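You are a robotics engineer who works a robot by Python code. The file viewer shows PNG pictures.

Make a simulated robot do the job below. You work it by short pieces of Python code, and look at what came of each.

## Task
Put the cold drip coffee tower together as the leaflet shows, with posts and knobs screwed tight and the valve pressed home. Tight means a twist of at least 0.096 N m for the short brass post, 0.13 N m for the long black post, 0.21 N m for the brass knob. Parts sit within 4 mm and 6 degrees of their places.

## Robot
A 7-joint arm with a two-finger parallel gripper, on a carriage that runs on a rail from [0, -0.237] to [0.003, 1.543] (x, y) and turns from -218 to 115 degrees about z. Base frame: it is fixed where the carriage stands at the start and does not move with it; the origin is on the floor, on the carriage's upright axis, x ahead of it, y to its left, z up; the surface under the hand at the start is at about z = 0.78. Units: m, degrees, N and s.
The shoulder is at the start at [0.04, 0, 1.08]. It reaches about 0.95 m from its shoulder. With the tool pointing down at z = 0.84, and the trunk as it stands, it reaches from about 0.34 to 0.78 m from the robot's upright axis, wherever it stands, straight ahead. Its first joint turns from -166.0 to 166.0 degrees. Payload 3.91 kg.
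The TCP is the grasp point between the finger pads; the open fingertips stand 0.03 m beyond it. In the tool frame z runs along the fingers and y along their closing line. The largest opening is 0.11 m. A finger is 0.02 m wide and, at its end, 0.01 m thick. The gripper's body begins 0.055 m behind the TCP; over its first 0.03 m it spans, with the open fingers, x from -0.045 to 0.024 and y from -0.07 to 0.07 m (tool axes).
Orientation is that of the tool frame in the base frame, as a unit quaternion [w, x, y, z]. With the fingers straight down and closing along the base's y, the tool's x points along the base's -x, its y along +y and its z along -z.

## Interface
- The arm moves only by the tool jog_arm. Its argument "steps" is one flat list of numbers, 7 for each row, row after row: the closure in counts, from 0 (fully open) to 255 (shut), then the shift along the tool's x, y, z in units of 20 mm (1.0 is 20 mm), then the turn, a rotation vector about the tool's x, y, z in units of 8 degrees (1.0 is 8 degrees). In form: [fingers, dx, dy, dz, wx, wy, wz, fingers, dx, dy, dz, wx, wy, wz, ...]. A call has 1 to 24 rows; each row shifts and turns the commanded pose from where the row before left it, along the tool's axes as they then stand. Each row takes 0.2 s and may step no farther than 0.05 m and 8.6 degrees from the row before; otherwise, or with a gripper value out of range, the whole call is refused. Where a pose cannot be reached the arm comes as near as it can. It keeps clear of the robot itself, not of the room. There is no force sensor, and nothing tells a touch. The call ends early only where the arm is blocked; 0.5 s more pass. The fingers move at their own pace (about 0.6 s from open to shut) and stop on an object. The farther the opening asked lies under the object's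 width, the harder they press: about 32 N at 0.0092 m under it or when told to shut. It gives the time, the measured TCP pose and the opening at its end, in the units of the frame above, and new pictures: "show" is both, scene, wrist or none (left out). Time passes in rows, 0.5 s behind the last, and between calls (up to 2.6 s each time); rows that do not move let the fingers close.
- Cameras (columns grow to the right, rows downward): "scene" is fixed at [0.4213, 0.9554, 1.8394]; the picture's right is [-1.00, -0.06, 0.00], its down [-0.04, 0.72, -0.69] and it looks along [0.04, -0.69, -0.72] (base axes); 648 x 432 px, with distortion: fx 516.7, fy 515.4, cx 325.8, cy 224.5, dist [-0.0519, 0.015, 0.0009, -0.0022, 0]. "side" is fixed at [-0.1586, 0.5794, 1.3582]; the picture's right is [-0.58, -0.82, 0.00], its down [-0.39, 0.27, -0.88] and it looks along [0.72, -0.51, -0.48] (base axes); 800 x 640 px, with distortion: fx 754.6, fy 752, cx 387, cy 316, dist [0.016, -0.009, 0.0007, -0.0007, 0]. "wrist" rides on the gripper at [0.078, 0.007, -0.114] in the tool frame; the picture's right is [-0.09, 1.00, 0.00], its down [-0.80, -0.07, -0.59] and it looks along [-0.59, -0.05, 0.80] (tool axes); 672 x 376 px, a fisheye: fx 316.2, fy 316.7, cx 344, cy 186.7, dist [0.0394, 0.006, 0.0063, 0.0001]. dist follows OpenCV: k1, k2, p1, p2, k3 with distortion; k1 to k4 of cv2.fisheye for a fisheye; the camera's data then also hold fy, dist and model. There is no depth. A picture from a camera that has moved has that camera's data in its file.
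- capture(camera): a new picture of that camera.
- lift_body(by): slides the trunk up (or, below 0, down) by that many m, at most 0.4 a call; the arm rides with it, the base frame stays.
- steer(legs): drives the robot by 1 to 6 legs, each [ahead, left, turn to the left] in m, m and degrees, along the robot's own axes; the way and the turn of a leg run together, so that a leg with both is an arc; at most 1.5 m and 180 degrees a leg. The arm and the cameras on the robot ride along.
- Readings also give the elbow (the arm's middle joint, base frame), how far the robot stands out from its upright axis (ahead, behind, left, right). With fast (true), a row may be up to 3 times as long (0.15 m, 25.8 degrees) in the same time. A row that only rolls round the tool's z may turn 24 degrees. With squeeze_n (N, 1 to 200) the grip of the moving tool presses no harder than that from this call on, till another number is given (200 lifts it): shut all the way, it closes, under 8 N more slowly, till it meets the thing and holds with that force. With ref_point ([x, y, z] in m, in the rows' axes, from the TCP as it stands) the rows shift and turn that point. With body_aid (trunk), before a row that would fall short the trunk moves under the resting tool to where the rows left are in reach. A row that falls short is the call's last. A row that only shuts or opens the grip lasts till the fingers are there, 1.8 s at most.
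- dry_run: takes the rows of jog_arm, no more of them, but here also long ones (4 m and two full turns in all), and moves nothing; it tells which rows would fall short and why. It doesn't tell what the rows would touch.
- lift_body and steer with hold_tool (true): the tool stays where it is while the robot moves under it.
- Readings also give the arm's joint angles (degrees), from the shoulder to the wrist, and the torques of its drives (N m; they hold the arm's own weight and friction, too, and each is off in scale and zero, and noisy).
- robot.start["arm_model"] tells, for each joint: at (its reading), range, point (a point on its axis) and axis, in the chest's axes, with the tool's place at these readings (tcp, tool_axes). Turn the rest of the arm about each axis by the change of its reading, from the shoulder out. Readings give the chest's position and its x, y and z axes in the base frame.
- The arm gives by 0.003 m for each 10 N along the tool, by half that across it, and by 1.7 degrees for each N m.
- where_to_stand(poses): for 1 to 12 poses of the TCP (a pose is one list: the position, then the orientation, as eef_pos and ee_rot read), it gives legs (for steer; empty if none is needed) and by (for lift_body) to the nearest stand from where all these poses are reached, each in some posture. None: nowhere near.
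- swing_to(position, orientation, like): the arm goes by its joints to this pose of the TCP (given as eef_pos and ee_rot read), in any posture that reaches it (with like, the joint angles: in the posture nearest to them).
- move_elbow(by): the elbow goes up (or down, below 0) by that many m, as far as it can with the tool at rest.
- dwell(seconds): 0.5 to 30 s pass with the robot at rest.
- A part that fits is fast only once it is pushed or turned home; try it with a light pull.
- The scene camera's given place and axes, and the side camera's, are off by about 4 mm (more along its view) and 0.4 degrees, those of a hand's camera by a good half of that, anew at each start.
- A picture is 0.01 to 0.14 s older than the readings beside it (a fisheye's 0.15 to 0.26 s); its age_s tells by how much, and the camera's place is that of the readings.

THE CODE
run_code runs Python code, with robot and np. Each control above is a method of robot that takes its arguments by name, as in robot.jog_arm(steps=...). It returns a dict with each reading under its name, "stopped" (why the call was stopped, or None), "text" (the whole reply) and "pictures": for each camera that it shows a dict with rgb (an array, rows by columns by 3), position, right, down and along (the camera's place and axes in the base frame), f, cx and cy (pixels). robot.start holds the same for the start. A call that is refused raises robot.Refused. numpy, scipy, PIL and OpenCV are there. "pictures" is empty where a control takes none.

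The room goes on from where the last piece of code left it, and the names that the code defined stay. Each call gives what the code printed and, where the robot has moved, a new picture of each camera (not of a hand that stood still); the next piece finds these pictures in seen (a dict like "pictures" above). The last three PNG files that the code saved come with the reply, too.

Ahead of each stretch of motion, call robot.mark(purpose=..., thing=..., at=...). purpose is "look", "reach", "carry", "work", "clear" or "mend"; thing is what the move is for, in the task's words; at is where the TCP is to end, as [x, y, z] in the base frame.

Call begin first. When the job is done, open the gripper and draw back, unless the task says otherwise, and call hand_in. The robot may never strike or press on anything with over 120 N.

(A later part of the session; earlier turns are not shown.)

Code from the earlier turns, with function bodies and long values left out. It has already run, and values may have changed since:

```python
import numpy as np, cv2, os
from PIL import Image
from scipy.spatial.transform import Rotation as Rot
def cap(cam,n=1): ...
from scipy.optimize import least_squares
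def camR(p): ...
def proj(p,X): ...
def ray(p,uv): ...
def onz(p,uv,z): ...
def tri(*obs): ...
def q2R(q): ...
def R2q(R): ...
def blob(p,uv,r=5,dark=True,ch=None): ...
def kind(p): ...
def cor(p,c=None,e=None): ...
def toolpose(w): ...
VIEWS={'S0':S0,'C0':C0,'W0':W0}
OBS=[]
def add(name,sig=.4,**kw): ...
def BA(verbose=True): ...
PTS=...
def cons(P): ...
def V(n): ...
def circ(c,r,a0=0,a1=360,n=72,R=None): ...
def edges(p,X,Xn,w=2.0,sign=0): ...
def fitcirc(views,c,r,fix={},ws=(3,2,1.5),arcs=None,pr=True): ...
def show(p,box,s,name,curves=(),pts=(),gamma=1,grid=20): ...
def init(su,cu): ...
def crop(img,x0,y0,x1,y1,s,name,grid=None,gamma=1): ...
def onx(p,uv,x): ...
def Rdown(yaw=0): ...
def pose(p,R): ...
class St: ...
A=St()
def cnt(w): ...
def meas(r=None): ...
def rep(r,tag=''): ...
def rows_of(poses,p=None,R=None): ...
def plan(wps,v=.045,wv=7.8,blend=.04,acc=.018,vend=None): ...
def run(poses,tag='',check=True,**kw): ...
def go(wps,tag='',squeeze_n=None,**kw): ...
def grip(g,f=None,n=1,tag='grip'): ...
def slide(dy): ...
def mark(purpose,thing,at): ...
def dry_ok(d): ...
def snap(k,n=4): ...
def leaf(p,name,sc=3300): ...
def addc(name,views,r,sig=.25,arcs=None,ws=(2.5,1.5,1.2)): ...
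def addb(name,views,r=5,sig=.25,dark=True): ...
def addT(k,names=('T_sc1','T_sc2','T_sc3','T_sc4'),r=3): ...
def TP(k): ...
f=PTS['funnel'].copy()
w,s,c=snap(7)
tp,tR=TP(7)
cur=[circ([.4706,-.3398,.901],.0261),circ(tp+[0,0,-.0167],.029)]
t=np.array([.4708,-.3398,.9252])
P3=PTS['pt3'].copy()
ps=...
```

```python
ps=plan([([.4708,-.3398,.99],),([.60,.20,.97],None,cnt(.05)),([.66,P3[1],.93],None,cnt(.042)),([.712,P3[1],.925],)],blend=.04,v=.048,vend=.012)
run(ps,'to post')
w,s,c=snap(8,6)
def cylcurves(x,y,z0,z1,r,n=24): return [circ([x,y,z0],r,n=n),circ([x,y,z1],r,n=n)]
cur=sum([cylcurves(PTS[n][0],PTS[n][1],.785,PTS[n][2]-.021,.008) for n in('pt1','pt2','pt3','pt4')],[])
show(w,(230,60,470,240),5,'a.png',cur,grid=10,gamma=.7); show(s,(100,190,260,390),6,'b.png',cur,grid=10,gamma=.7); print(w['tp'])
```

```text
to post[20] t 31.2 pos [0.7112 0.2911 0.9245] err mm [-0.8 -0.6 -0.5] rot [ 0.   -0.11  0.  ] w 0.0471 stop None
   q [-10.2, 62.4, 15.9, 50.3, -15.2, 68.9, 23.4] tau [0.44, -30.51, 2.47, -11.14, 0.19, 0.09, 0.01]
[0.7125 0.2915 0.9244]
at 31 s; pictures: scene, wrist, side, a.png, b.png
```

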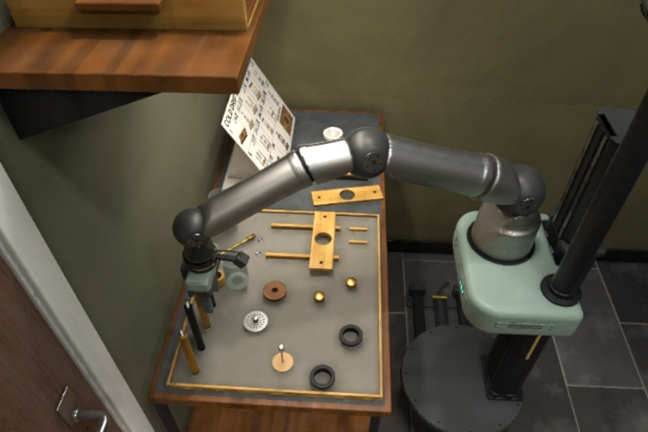

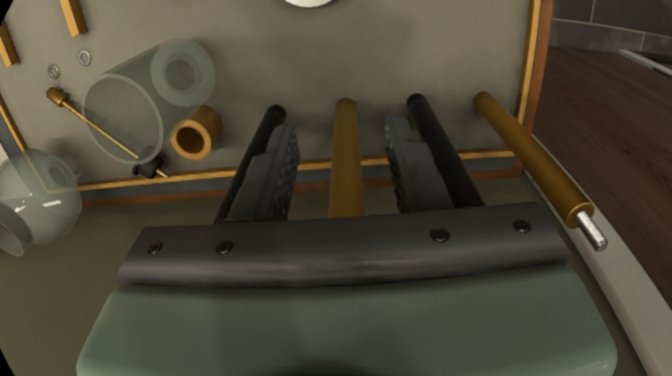

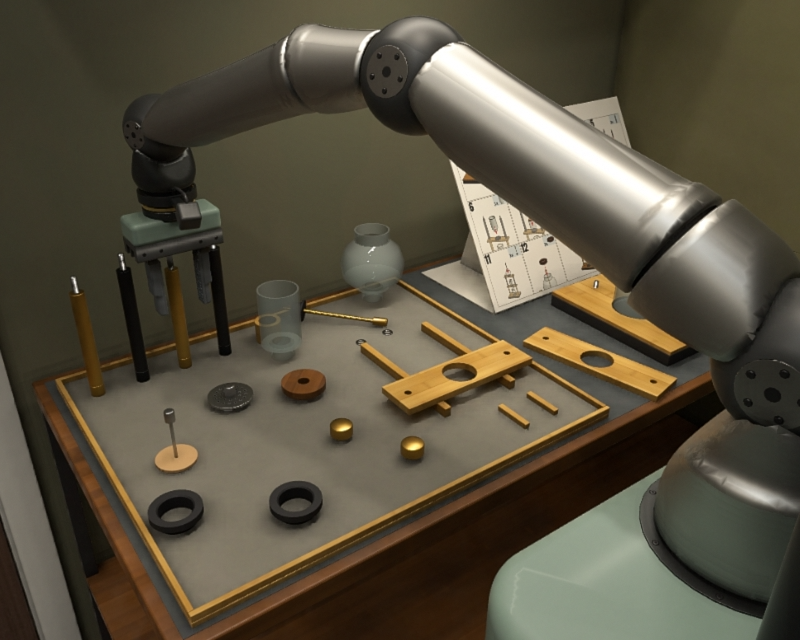

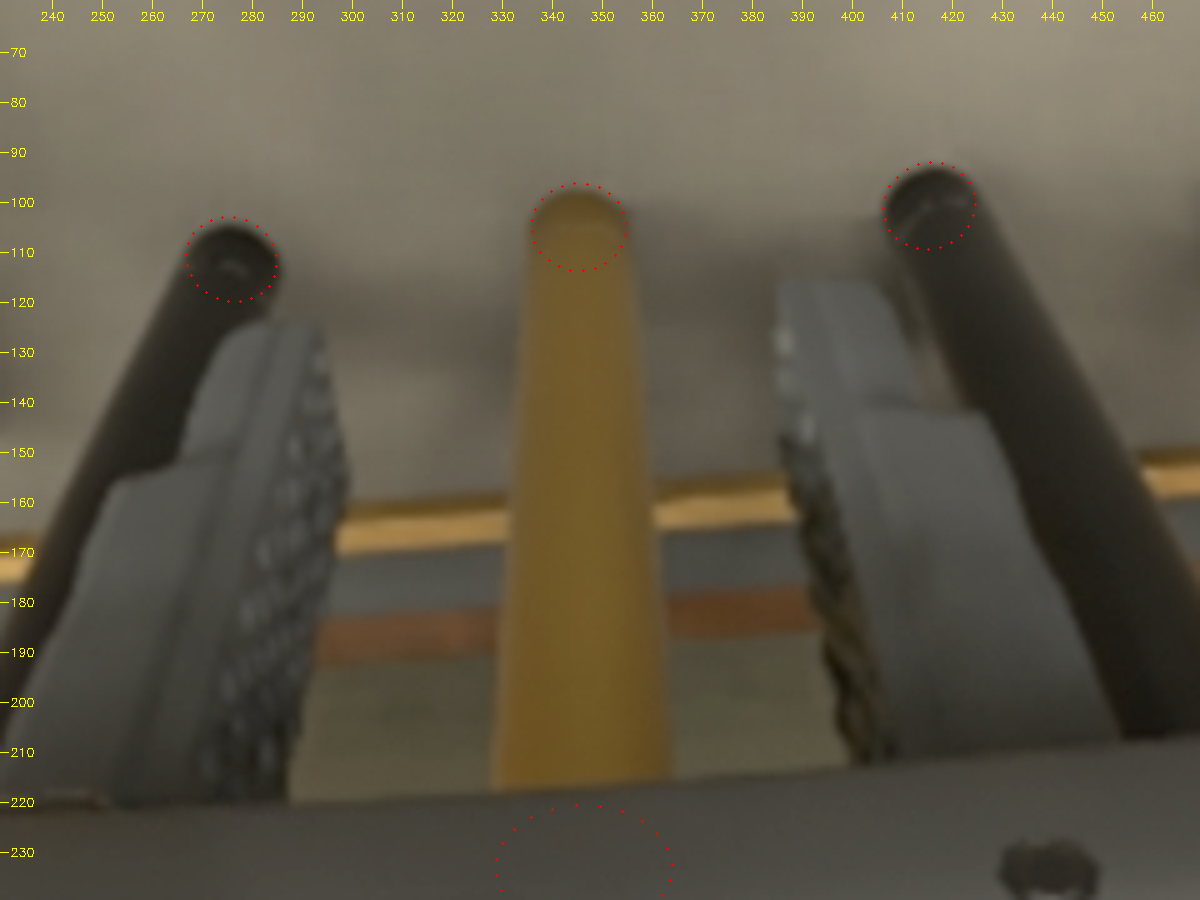

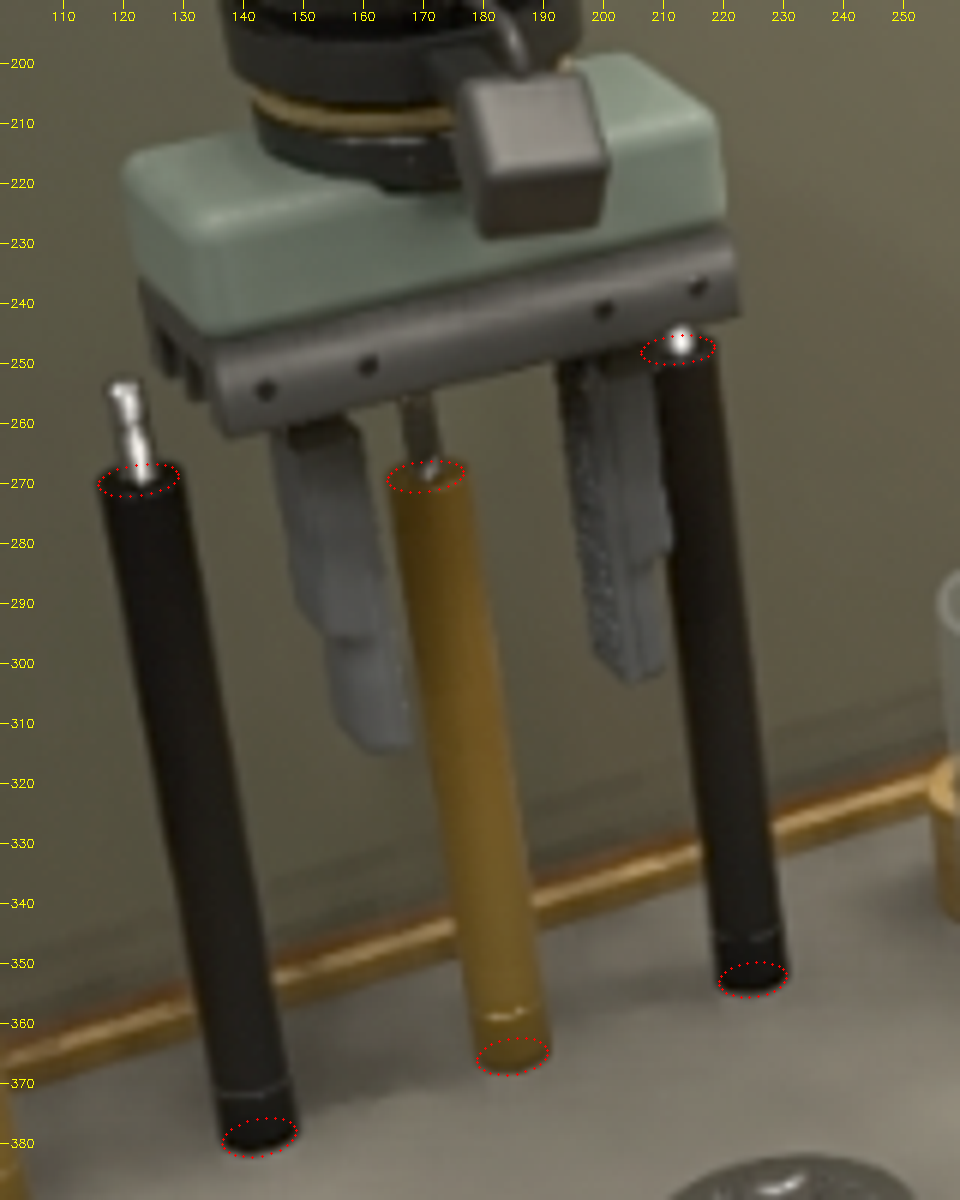

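```python
_plan0=plan
def plan(wps,**kw):
    # grip changes once, at the start of its segment
    ps=_plan0([(w_[0],w_[1] if len(w_)>1 else None,float(i+1)*1000) for i,w_ in enumerate(wps)],**kw)
    Gs=[]; g=A.g
    for w_ in wps:
        if len(w_)>2 and w_[2] is not None: g=w_[2]
        Gs.append(g)
    out=[]
    for p_,R_,t in ps:
        i=0 if t<=1000 else min(int(np.ceil(t/1000-1e-9))-1,len(Gs)-1)
        out.append((p_,R_,Gs[i]))
    return out
def sil(p,a,b,r,n=20):
    a=np.array(a,float); b=np.array(b,float); ax=(b-a)/np.linalg.norm(b-a); C=a+np.linspace(0,1,n)[:,None]*(b-a)
    d=C-p['position']; d-=np.outer(d@ax,ax); D=np.linalg.norm(d,axis=1)[:,None]; d/=D; nn=np.cross(ax,d)
    k=r/D; return np.vstack([C+r*(sg*nn*np.sqrt(1-k*k)-d*k) for sg in(1,-1)]),ax
def fitcyl(items,xy,r,ws=(2.5,1.5),tilt=False,fixr=False,zref=None,pr=True):
    # items: (view,z0,z1)
    zref=zref if zref is not None else items[0][1]
    x=np.array([xy[0],xy[1],r,0,0],float); free=[0,1]+([] if fixr else [2])+([3,4] if tilt else [])
    def S_(p,z0,z1,x): return sil(p,[x[0]+x[3]*(z0-zref),x[1]+x[4]*(z0-zref),z0],[x[0]+x[3]*(z1-zref),x[1]+x[4]*(z1-zref),z1],x[2])
    for w in ws:
        E=[]
        for p,z0,z1 in items:
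            X,ax=S_(p,z0,z1,x); E.append((p,z0,z1)+edges(p,X,X+ax*1e-3,w))
        def f(y):
            z=x.copy(); z[free]=y
            return np.concatenate([((proj(p,S_(p,z0,z1,z)[0])-e)*nr).sum(1)[ok] for p,z0,z1,e,nr,ok in E])
        s=least_squares(f,x[free],loss='cauchy',f_scale=.4,x_scale=1e-3); x[free]=s.x
    if pr: print('cyl',np.round(x[:3],4),np.round(np.degrees(x[3:]),2),'n',len(s.fun),'med',round(np.median(np.abs(s.fun)),2))
    return x
addT(8); add('w1',.5,W8=blob(V('W8'),(53.5,72),9)); add('w2',.5,W8=blob(V('W8'),(85,58),9))
show(V('W8'),(560,190,620,260),10,'a.png',pts=[PTS['pt1']],grid=10)
SD=BA()
for n in ['recess','pt1','pt2','pt3','pt4']: print(n,PTS[n],SD[n]*1e3)
POST={}
for n in ['pt1','pt2','pt3','pt4']:
    it=[(V('S4'),.80,.93),(V('C4'),.80,.93),(V('W8'),.80,.92 if n in('pt1','pt3') else .83)]
    if n!='pt4': it.append((V('W2'),.80,.88))
    POST[n]=fitcyl(it,PTS[n],.008)
print(TP(8)[0],A.p)
x=fitcirc([V('W8')],[*POST['pt3'][:2],.7855],.008,fix={'z':.7855,'r':.008},arcs=[(110,250)])
```

```text
T_sc1 [0.72 1.39]
T_sc2 [0.91 1.35]
T_sc3 [0.71 1.53]
T_sc4 [1.06 1.51]
cost 192.45231478827267 227
side [-0.5026 -1.9315  6.0196] [ 0.2395 -0.0657  0.1033] sd [1.2064 1.4647 0.9212] [0.0851 0.068  0.0466]
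scene [ 0.5957 -1.0069 -4.0904] [-0.1853 -0.3143 -0.1917] sd [2.757  2.5867 2.188 ] [0.1046 0.1117 0.1139]
wrist [1.7047 1.0583 3.2022] [ 0.3214 -0.038  -0.1461] sd [0.1534 0.426  0.8316] [0.0937 0.067  0.0519]
W0 [-0.0091 -0.1706 -0.254 ] [-0.0112  0.027   0.0341]
W1 [-0.3026  1.2314  0.4711] [ 0.1275 -0.0513  0.1027]
W2 [-0.3363 -0.0051  0.1879] [-0.0874  0.0523 -0.0082]
W3 [1.024  0.0956 0.0455] [-0.0051 -0.0177  0.0706]
W4 [-0.079  -0.1047  0.6412] [ 0.247  -0.0238 -0.0005]
W5 [0. 0. 0.] [ 0. -0. -0.]
W6 [ 0.3782 -0.1393  0.1429] [ 0.0066 -0.0065 -0.0225]
W7 [ 0.3773 -0.224  -0.8503] [-0.1325 -0.0238 -0.133 ]
W8 [-1.1353 -0.13   -0.5901] [-0.003   0.0233 -0.0765]
[('S4', 'T_sc4', array([ 8.2, -3. ]))]
recess [ 0.4708 -0.3395  0.8047] [0.6253 0.4193 1.012 ]
pt1 [0.7414 0.4113 0.9565] [1.2089 0.6928 1.1008]
pt2 [0.7409 0.3518 0.9716] [1.1798 0.715  1.0811]
pt3 [0.7406 0.2919 0.9565] [1.5476 0.9565 1.1148]
pt4 [0.7403 0.2316 0.9716] [1.5624 0.9994 1.0955]
cyl [0.7408 0.4113 0.0086] [0. 0.] n 155 med 0.23
cyl [0.7407 0.3516 0.0082] [0. 0.] n 160 med 0.18
cyl [0.7415 0.2912 0.0088] [0. 0.] n 157 med 0.21
cyl [0.7402 0.2318 0.0089] [0. 0.] n 117 med 0.27
[0.7114 0.2913 0.9238] [0.712  0.2917 0.925 ]
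[0.7396 0.2912 0.7855 0.008 ] n 72 med 0.14
at 31 s; pictures: a.png
```

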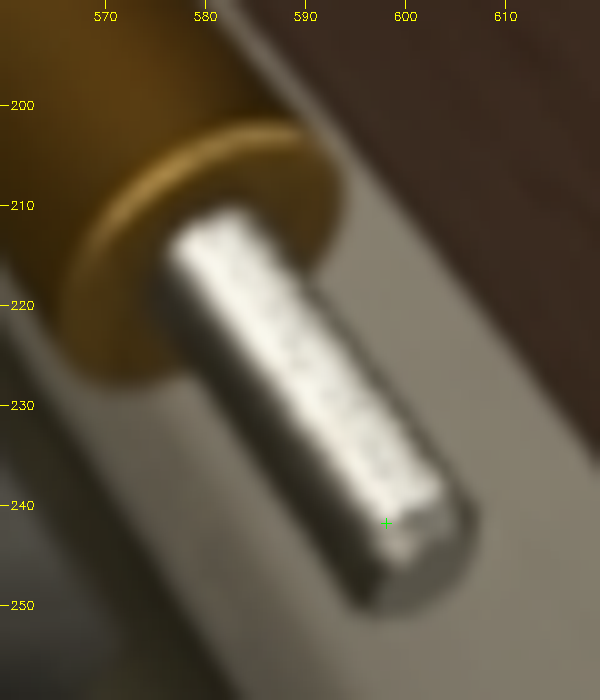

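```python
OBS[:]=[(v,'T_sc3' if (v=='S4' and n=='T_sc4') else n,uv,sg) for v,n,uv,sg in OBS]
go([([.7412,.2916,.925],None,cnt(.034))],'onto post',v=.012,acc=.012,vend=.008)
grip(255,20)
w,s,c=snap(9,6)
tp,tR=TP(9); print(tp)
x=fitcyl([(w,.80,.925),(s,.80,.885)],tp,.0085,tilt=True,zref=.925)
x=fitcirc([w],[*tp[:2],.7855],.0085,fix={'z':.7855,'r':.0085},arcs=[(110,250)])
cur=cylcurves(tp[0],tp[1],.7855,.935,.0085)
show(w,(280,40,410,230),6,'a.png',cur,grid=10,gamma=.7); show(s,(100,190,260,390),5,'b.png',cur,grid=10,gamma=.7);
```

```text
onto post[4] t 32.5 pos [0.7401 0.2921 0.9245] err mm [-1.1  0.5 -0.5] rot [ 0.   -0.11  0.  ] w 0.0343 stop None
   q [-11.8, 70.4, 15.6, 33.6, -15.2, 77.1, 20.7] tau [0.79, -32.11, 1.98, -10.99, 0.15, 0.04, 0.01]
grip[1] t 33.4 pos [0.7402 0.292  0.9245] err mm [-1.   0.4 -0.5] rot [ 0.   -0.11  0.  ] w 0.0176 stop None
   q [-11.8, 70.3, 15.6, 33.6, -15.2, 77.1, 20.7] tau [0.61, -31.81, 2.14, -11.16, 0.24, 0.08, -0.02]
[0.7408 0.2914 0.9255]
cyl [0.7421 0.2909 0.0089] [-0.62  0.01] n 77 med 0.25
[0.7406 0.2908 0.7855 0.0085] n 72 med 0.07
at 33 s; pictures: scene, wrist, side, a.png, b.png
```

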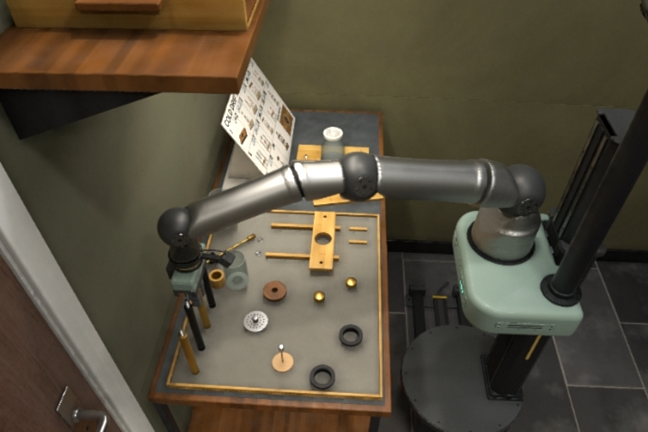

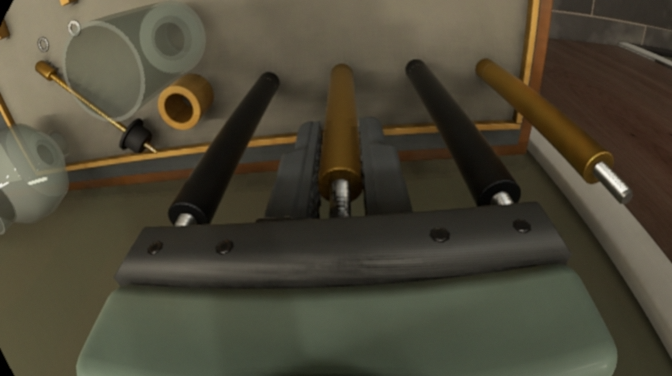

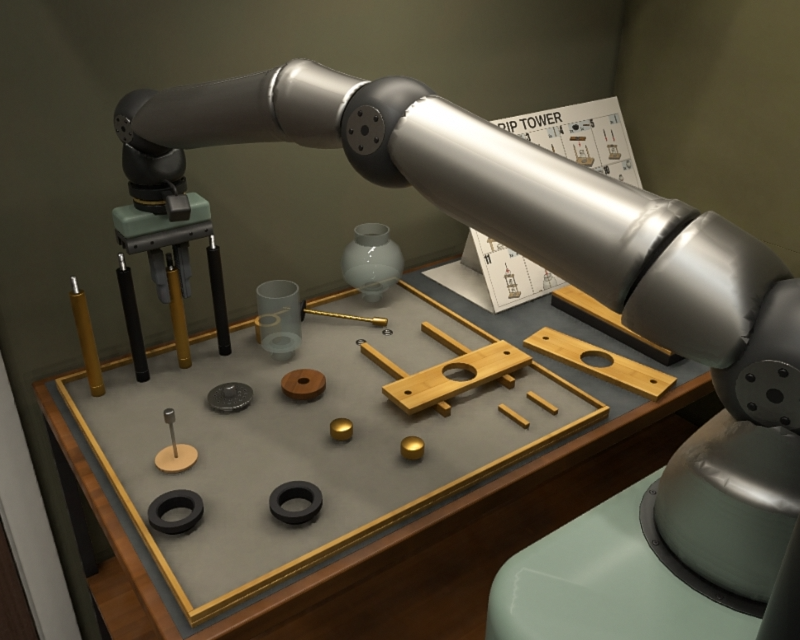

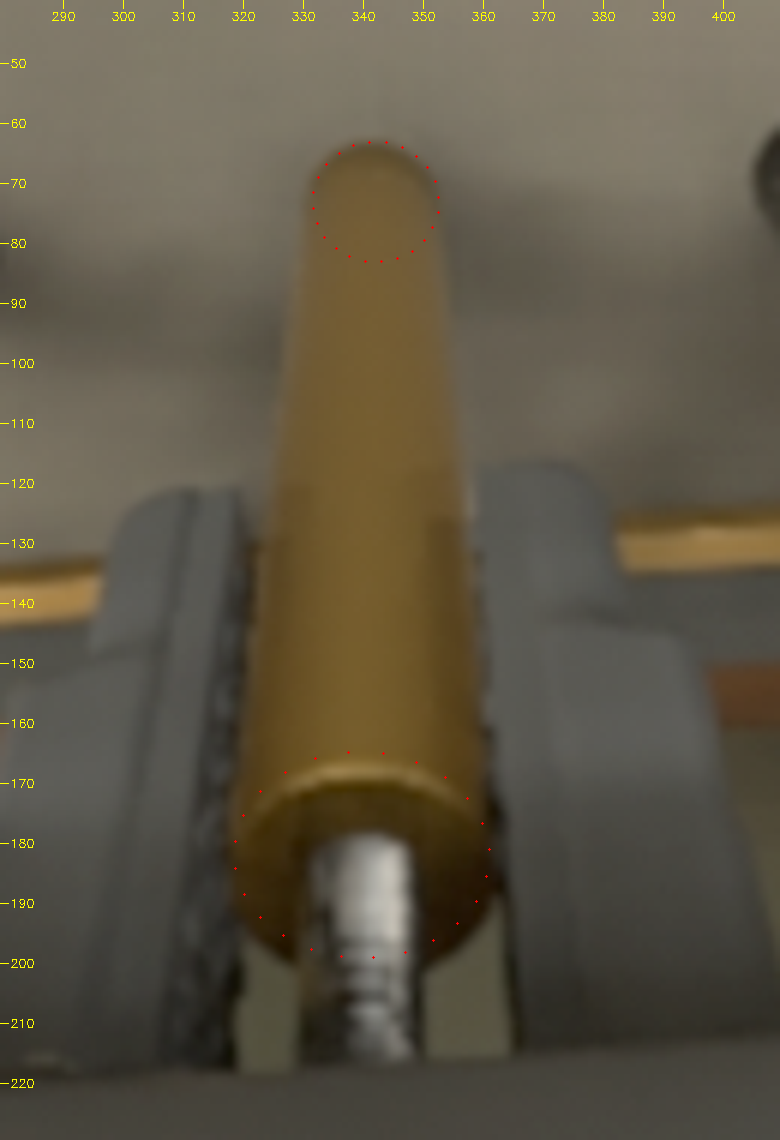

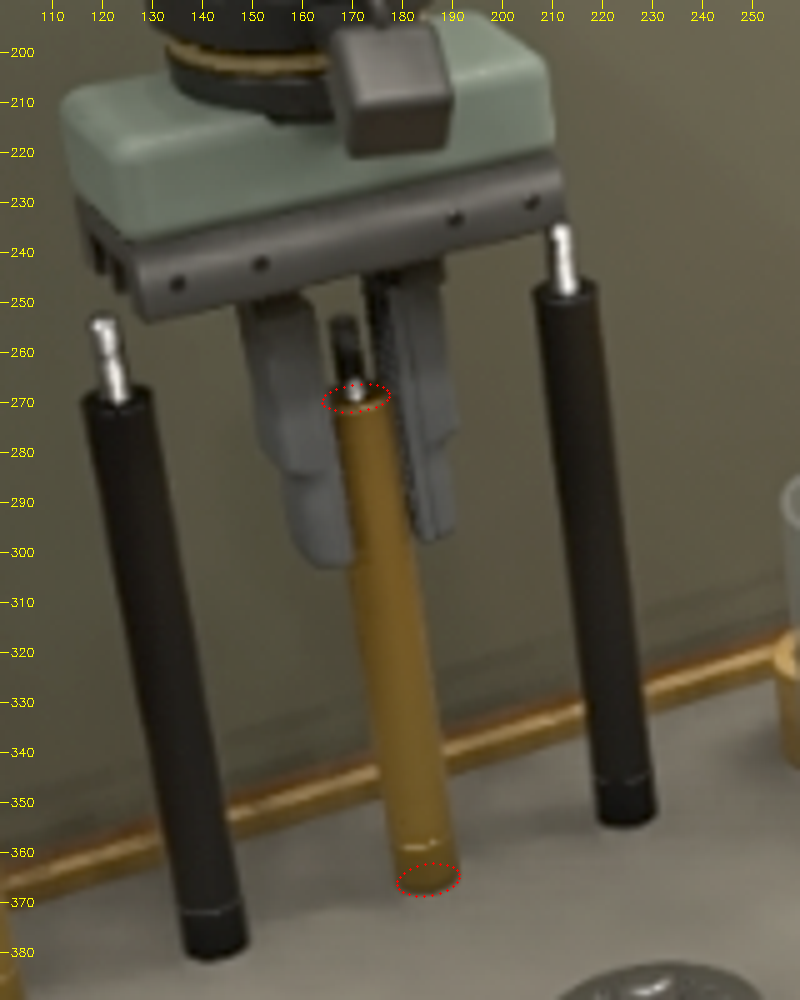

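```python
SF=fitcyl([(V('S0'),.807,.813),(V('S6'),.807,.813),(V('C7'),.807,.813),(V('W1'),.807,.813),(V('W4'),.807,.813)],[.5558,-.3408],.004)
SN=fitcyl([(V('S0'),.807,.813),(V('S6'),.807,.813),(V('C7'),.807,.813),(V('W1'),.807,.813),(V('W0'),.807,.813)],[.3858,-.3382],.004)
mark('carry','short brass post',[.556,-.3408,.955])
go([([.738,.2916,.948],),([.60,.25,.995],Rdown(15)),([.5562,-.3408,1.0],Rdown(125)),([.5562,-.3408,.977],Rdown(130))],'carry post',blend=.025,v=.048,vend=.012)
w,s,c=snap(10,6)
tp,tR=TP(10); print(tp)
bot=tp+tR@[0,0,.1385]
cur=cylcurves(.5558,-.3408,.8047,.8165,.004)+[circ(bot,.009)]
show(w,(300,30,390,110),12,'a.png',cur,grid=10,gamma=.8); show(s,(570,245,630,305),14,'b.png',cur,grid=10,gamma=.8);
```

```text
cyl [ 0.5537 -0.3382  0.0013] [0. 0.] n 192 med 0.15
cyl [ 0.3869 -0.3401  0.0015] [0. 0.] n 150 med 0.09
carry post[22] t 38.2 pos [ 0.5545 -0.3404  0.9765] err mm [-1.7  0.4 -0.5] rot [ 0.    0.   -0.16] w 0.0177 stop None
   q [59.0, 58.2, 41.5, 60.1, -36.1, 73.1, -152.0] tau [0.53, -29.64, 5.4, -10.0, 0.23, 0.1, -0.01]
[ 0.5562 -0.3413  0.9768]
at 38 s; pictures: scene, wrist, side, a.png, b.png
```

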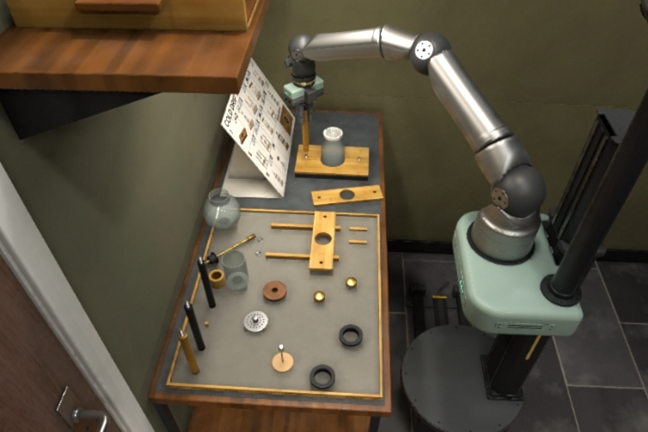

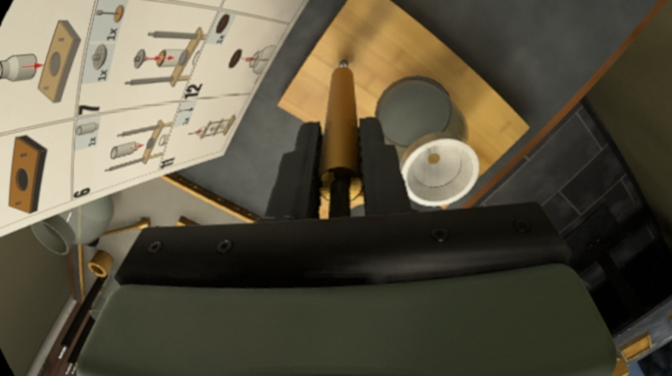

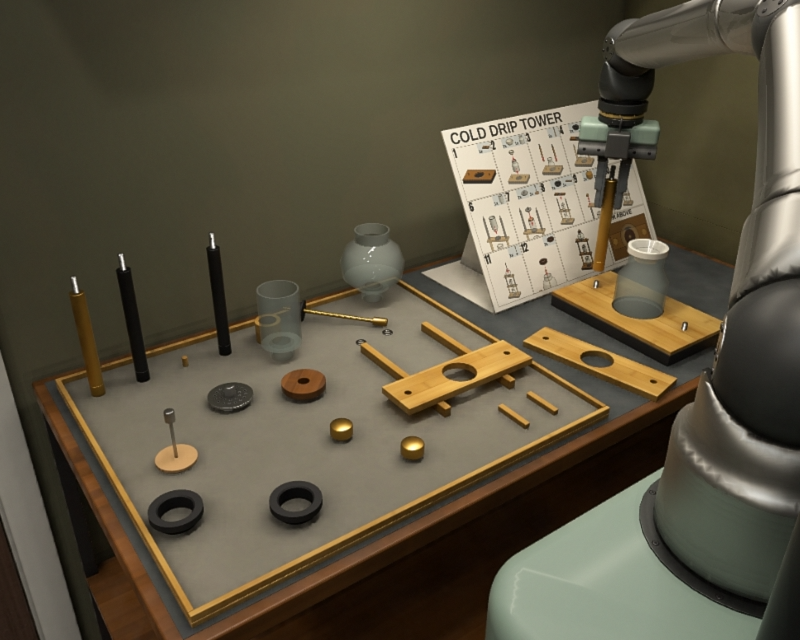

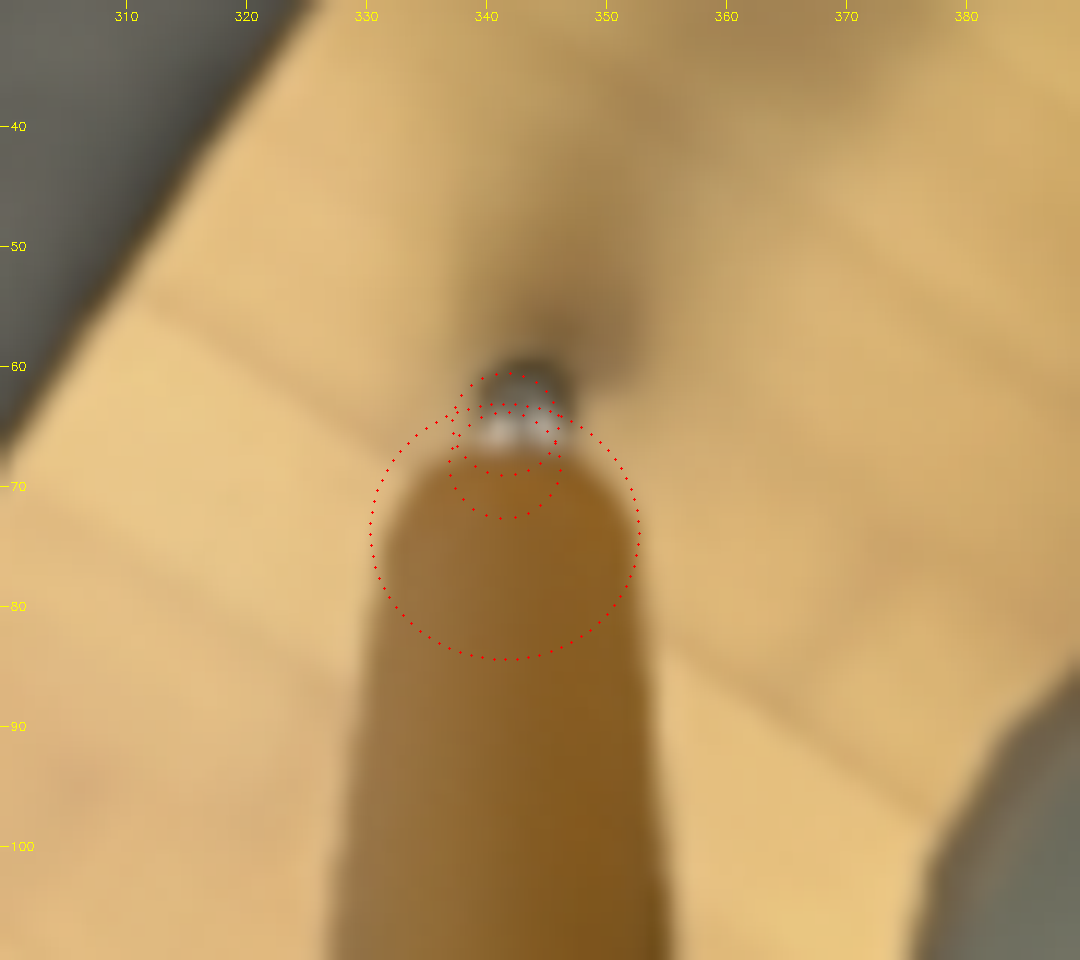

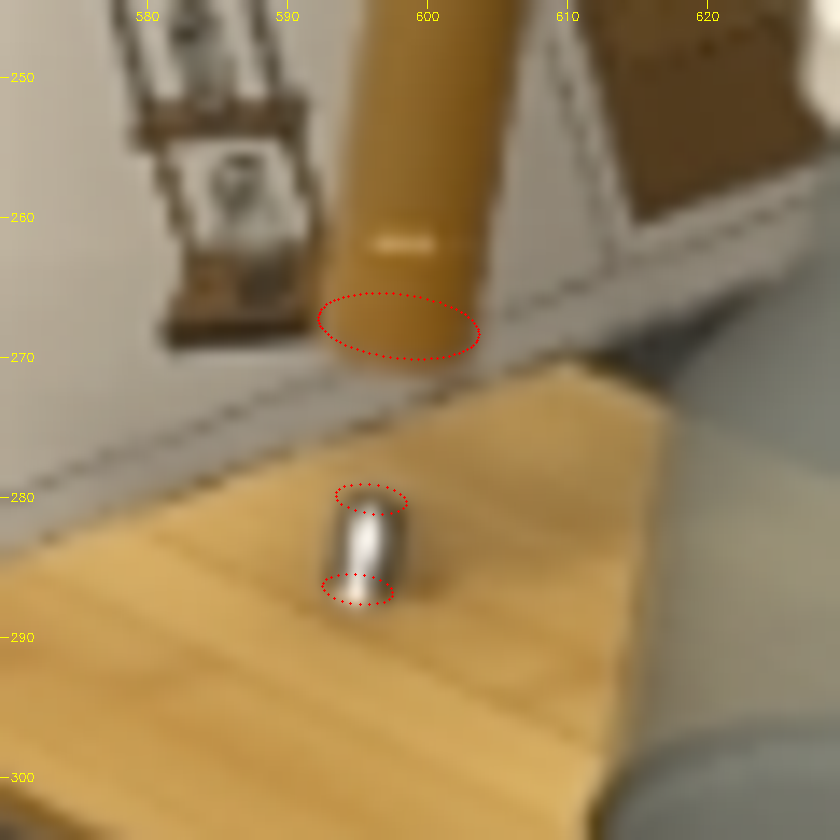

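```python
def toolview(k):
    # wrist picture k with the camera placed in the tool frame (z flipped so that circles lie level): frame = tool turned to Rdown(0), TCP at origin
    w=V('W'+str(k)); tp,tR=TP(k); Q=Rdown(0)@tR.T; q=dict(w); q['position']=Q@(w['position']-tp); q['right'],q['down'],q['along']=camR(w)@Q.T; return q
for k in(9,10):
    t=toolview(k)
    fitcirc([t],[0.001+(k-9)*.003,0,-.1385],.009,fix={'z':-.1385,'r':.0089},arcs=[(110,250)],ws=(2,1.5))
    fitcirc([t],[0.001,0,.0115],.009,fix={'z':.0115},arcs=[(45,135)],ws=(2,1.5))
    fitcyl([(t,-.125,-.04)],[0,0],.009,fixr=True,tilt=False)
a=np.hstack([show(toolview(k),(305,50,375,225),6,None,gamma=.6,grid=10,curves=[circ([0,0,.0115],.009,n=36),circ([0,0,-.1385],.009,n=24)]) for k in(9,10)]); Image.fromarray(a).save('a.png')
s=V('S10'); c=V('C10'); w=V('W10')
x=fitcyl([(s,.845,.94),(c,.845,.94),(w,.845,.94)],[.555,-.34],.009,tilt=True,zref=.838)
show(s,(570,110,670,300),6,'b.png',[circ(tp+tR@[0,0,-.0115],.009),circ(tp+tR@[0,0,-.0315],.004),circ(tp+tR@[0,0,.1385],.009)],grid=10,gamma=.7);
crop(w,0,0,320,240,4,'c.png');
```

```text
[-0.0002 -0.0001 -0.1385  0.0089] n 72 med 0.05
[0.0007 0.0008 0.0115 0.0079] n 37 med 0.15
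cyl [ 0.0036 -0.0003  0.009 ] [0. 0.] n 40 med 0.36
[ 0.0026  0.0002 -0.1385  0.0089] n 72 med 0.12
[ 0.0002 -0.0023  0.0115  0.0106] n 58 med 0.17
cyl [ 0.0029 -0.0002  0.009 ] [0. 0.] n 39 med 0.15
cyl [ 0.5546 -0.3396  0.0088] [ 0.82 -0.81] n 116 med 0.17
at 38 s; pictures: a.png, b.png, c.png
```

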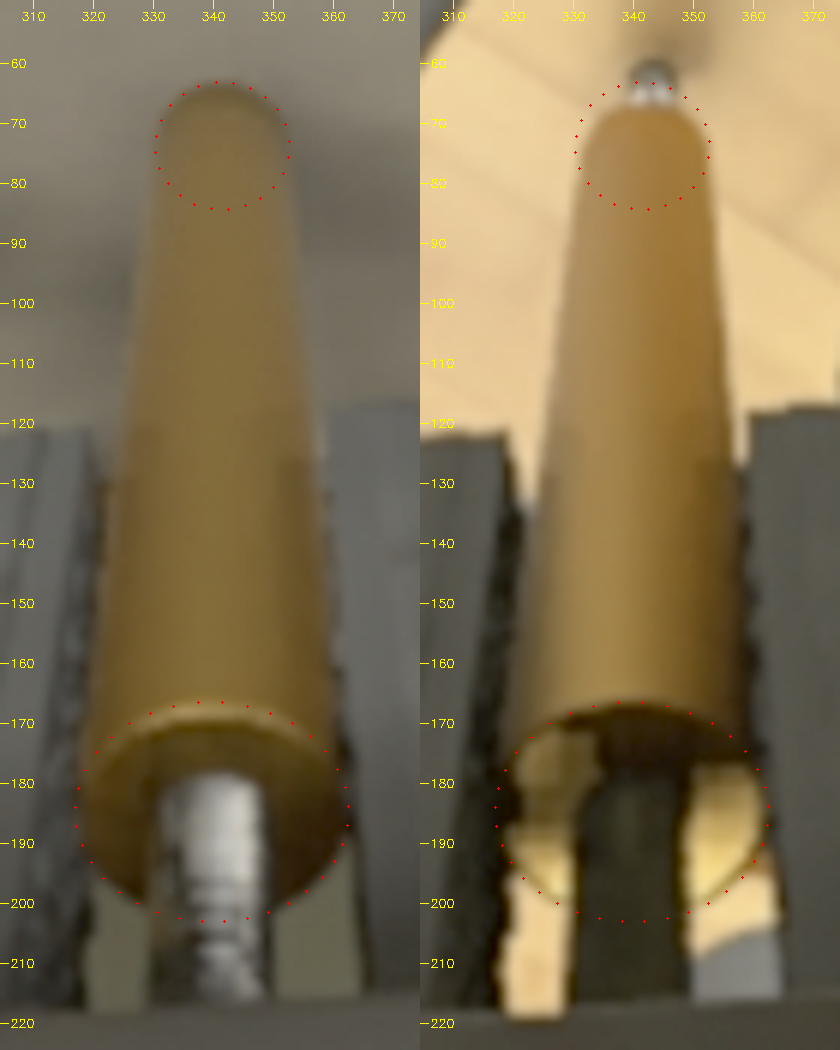

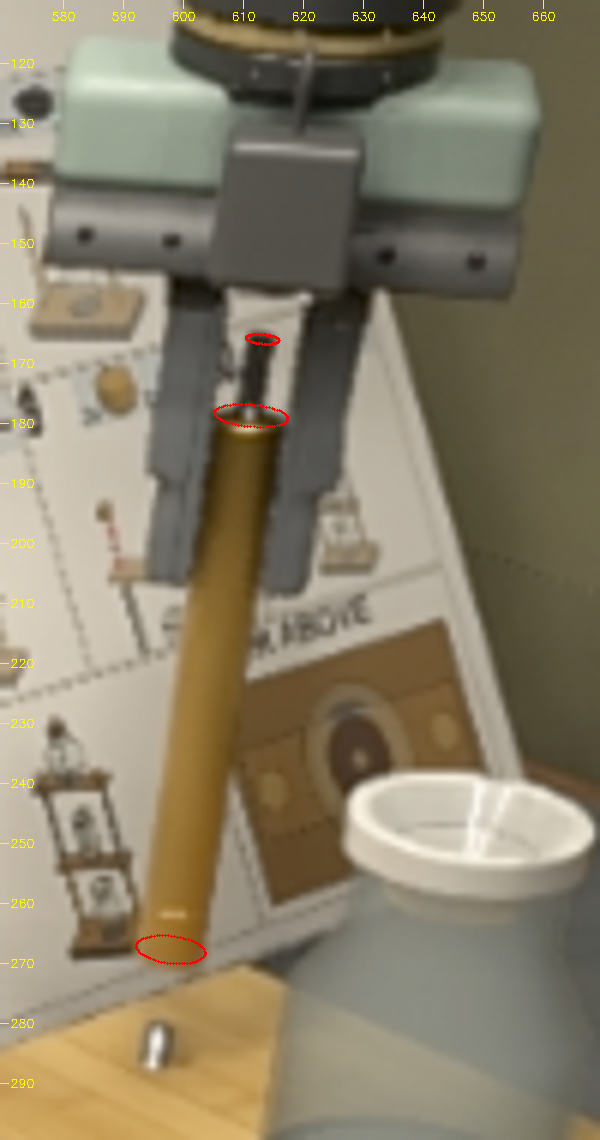

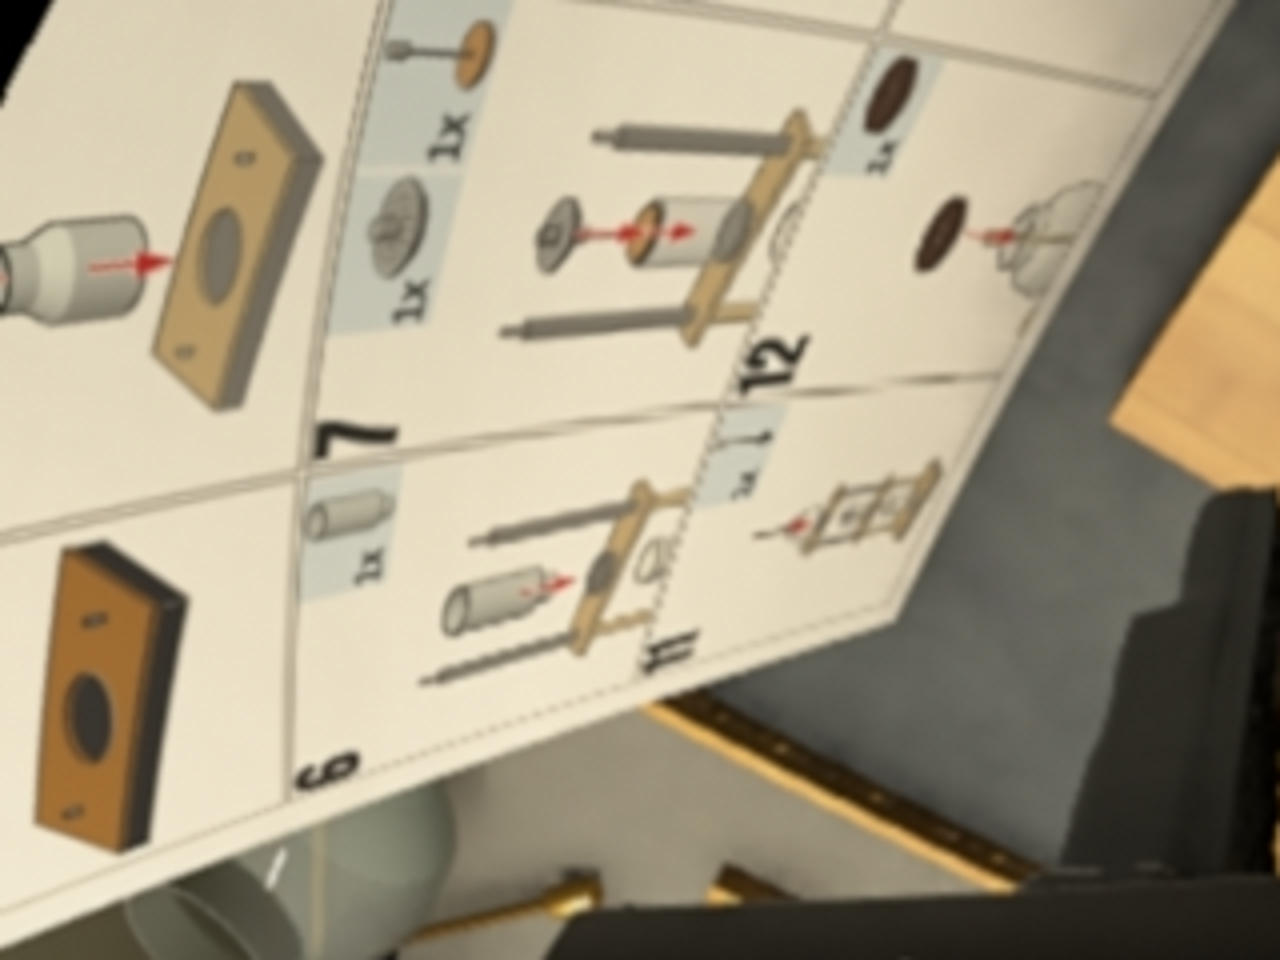

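```python
def corner(p,Xc,Xa,Xb,l0=.004,l1=.03,w=3):
    # pixel of the corner Xc from the two edges towards Xa and Xb
    L=[]
    for Xo in(Xa,Xb):
        d=(Xo-Xc)/np.linalg.norm(Xo-Xc); X=Xc+np.linspace(l0,l1,25)[:,None]*d
        e,nr,ok=edges(p,X,X+d*1e-3,w); off=((e-proj(p,X))*nr).sum(1)[ok]
        L.append((nr[0],np.median(off)))
    return proj(p,Xc)[0]+np.linalg.solve(np.array([L[0][0],L[1][0]]),[L[0][1],L[1][1]])
w=V('W10')
for n,a,b in(('b1','b2','b4'),('b3','b2','b4')):
    u=corner(w,PTS[n],PTS[a],PTS[b]); print(n,u,u-proj(w,PTS[n])[0]); add(n,.4,W10=u)
addc('recess',['W10'],.0386,.5,ws=(3,2,1.5))
for i in range(1,5): PTS['T_sb%d'%i]=PTS['T_sc%d'%i]*[-1,1,1]
_cons0=cons
def cons(P):
    r=_cons0(P)
    for i in range(1,5):
        if 'T_sb%d'%i in P: r+=list((P['T_sb%d'%i]-P['T_sc%d'%i]*[-1,1,1])/.0002)
    return r
addT(10,['T_sb%d'%i for i in range(1,5)]); addT(9)
SD=BA(); print(PTS['recess'],PTS['b1'],PTS['b2'],PTS['b3'],PTS['b4']); tp,tR=TP(10); print(tp,A.p,np.degrees(Rot.from_matrix(tR@A.R.T).as_rotvec()))
w=V('W10'); zb=PTS['b1'][2]
x=fitcirc([w],[.5558,-.3395,zb],.004,fix={'z':zb,'r':.004},arcs=[(240,380)],ws=(2,1.5,1))
print('stud in tool',tR.T@(x[:3]-tp))
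t=toolview(10); fitcirc([t],[.0026,0,-.1385],.009,fix={'z':-.1385,'r':.0089},arcs=[(110,250)],ws=(2,1.5))
t=toolview(9); fitcirc([t],[.0,0,-.1385],.009,fix={'z':-.1385,'r':.0089},arcs=[(110,250)],ws=(2,1.5))
show(w,(320,45,365,85),20,'a.png',[circ(x[:3],.004),circ(x[:3]+[0,0,.011],.004)],grid=10,gamma=.8);
```

```text
numpy/_core/fromnumeric.py:3860: RuntimeWarning: Mean of empty slice.
  return _methods._mean(a, axis=axis, dtype=dtype,
numpy/_core/_methods.py:144: RuntimeWarning: invalid value encountered in scalar divide
  ret = ret.dtype.type(ret / rcount)
b1 [nan nan] [nan nan]
b3 [529.7388 127.2781] [ 1.4895 -0.8453]
recess W10 [ 0.4722 -0.341   0.8047  0.0377] n 46 med 0.46
T_sb1 [-0.19  1.49]
T_sb2 [-0.88  1.7 ]
T_sb3 [-0.48  1.98]
T_sb4 [-0.49  1.73]
T_sc1 [-0.24  1.16]
T_sc2 [-0.    1.05]
T_sc3 [-0.11  1.48]
T_sc4 [0.02 1.34]
Traceback (most recent call last):
  File "code26", line 22, in <module>
    SD=BA(); print(PTS['recess'],PTS['b1'],PTS['b2'],PTS['b3'],PTS['b4']); tp,tR=TP(10); print(tp,A.p,np.degrees(Rot.from_matrix(tR@A.R.T).as_rotvec()))
  File "code6", line 86, in BA
    s=least_squares(res,x0,x_scale=1e-3,loss='soft_l1',f_scale=2)
ValueError: Residuals are not finite in the initial point.
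at 38 s; pictures: none, as the robot has not moved
```

```python
OBS[:]=[o for o in OBS if np.all(np.isfinite(o[2])) and not(o[0]=='W10' and o[1]=='recess')]
w=V('W10')
show(w,(260,0,550,220),4.5,'a.png',[circ(PTS['recess'],.0386)],pts=[PTS[n] for n in('b1','b2','b3','b4')],grid=10)
ims=[]
for k in(0,1,2,8,9,10):
    s=V('S%d'%k); ww=VIEWS['W%d'%k]; X=[ww['tp']+ww['tR']@PTS[('T_sb%d' if k==10 else 'T_sc%d')%i] for i in range(1,5)]; u=proj(s,np.mean(X,0))[0]
    ims.append(show(s,(int(u[0])-55,int(u[1])-20,int(u[0])+55,int(u[1])+20),6,None,pts=X,gamma=.5,grid=10))
Image.fromarray(np.vstack([np.hstack(ims[i:i+2]) for i in(0,2,4)])).save('b.png')
```

```text
at 38 s; pictures: a.png, b.png
```

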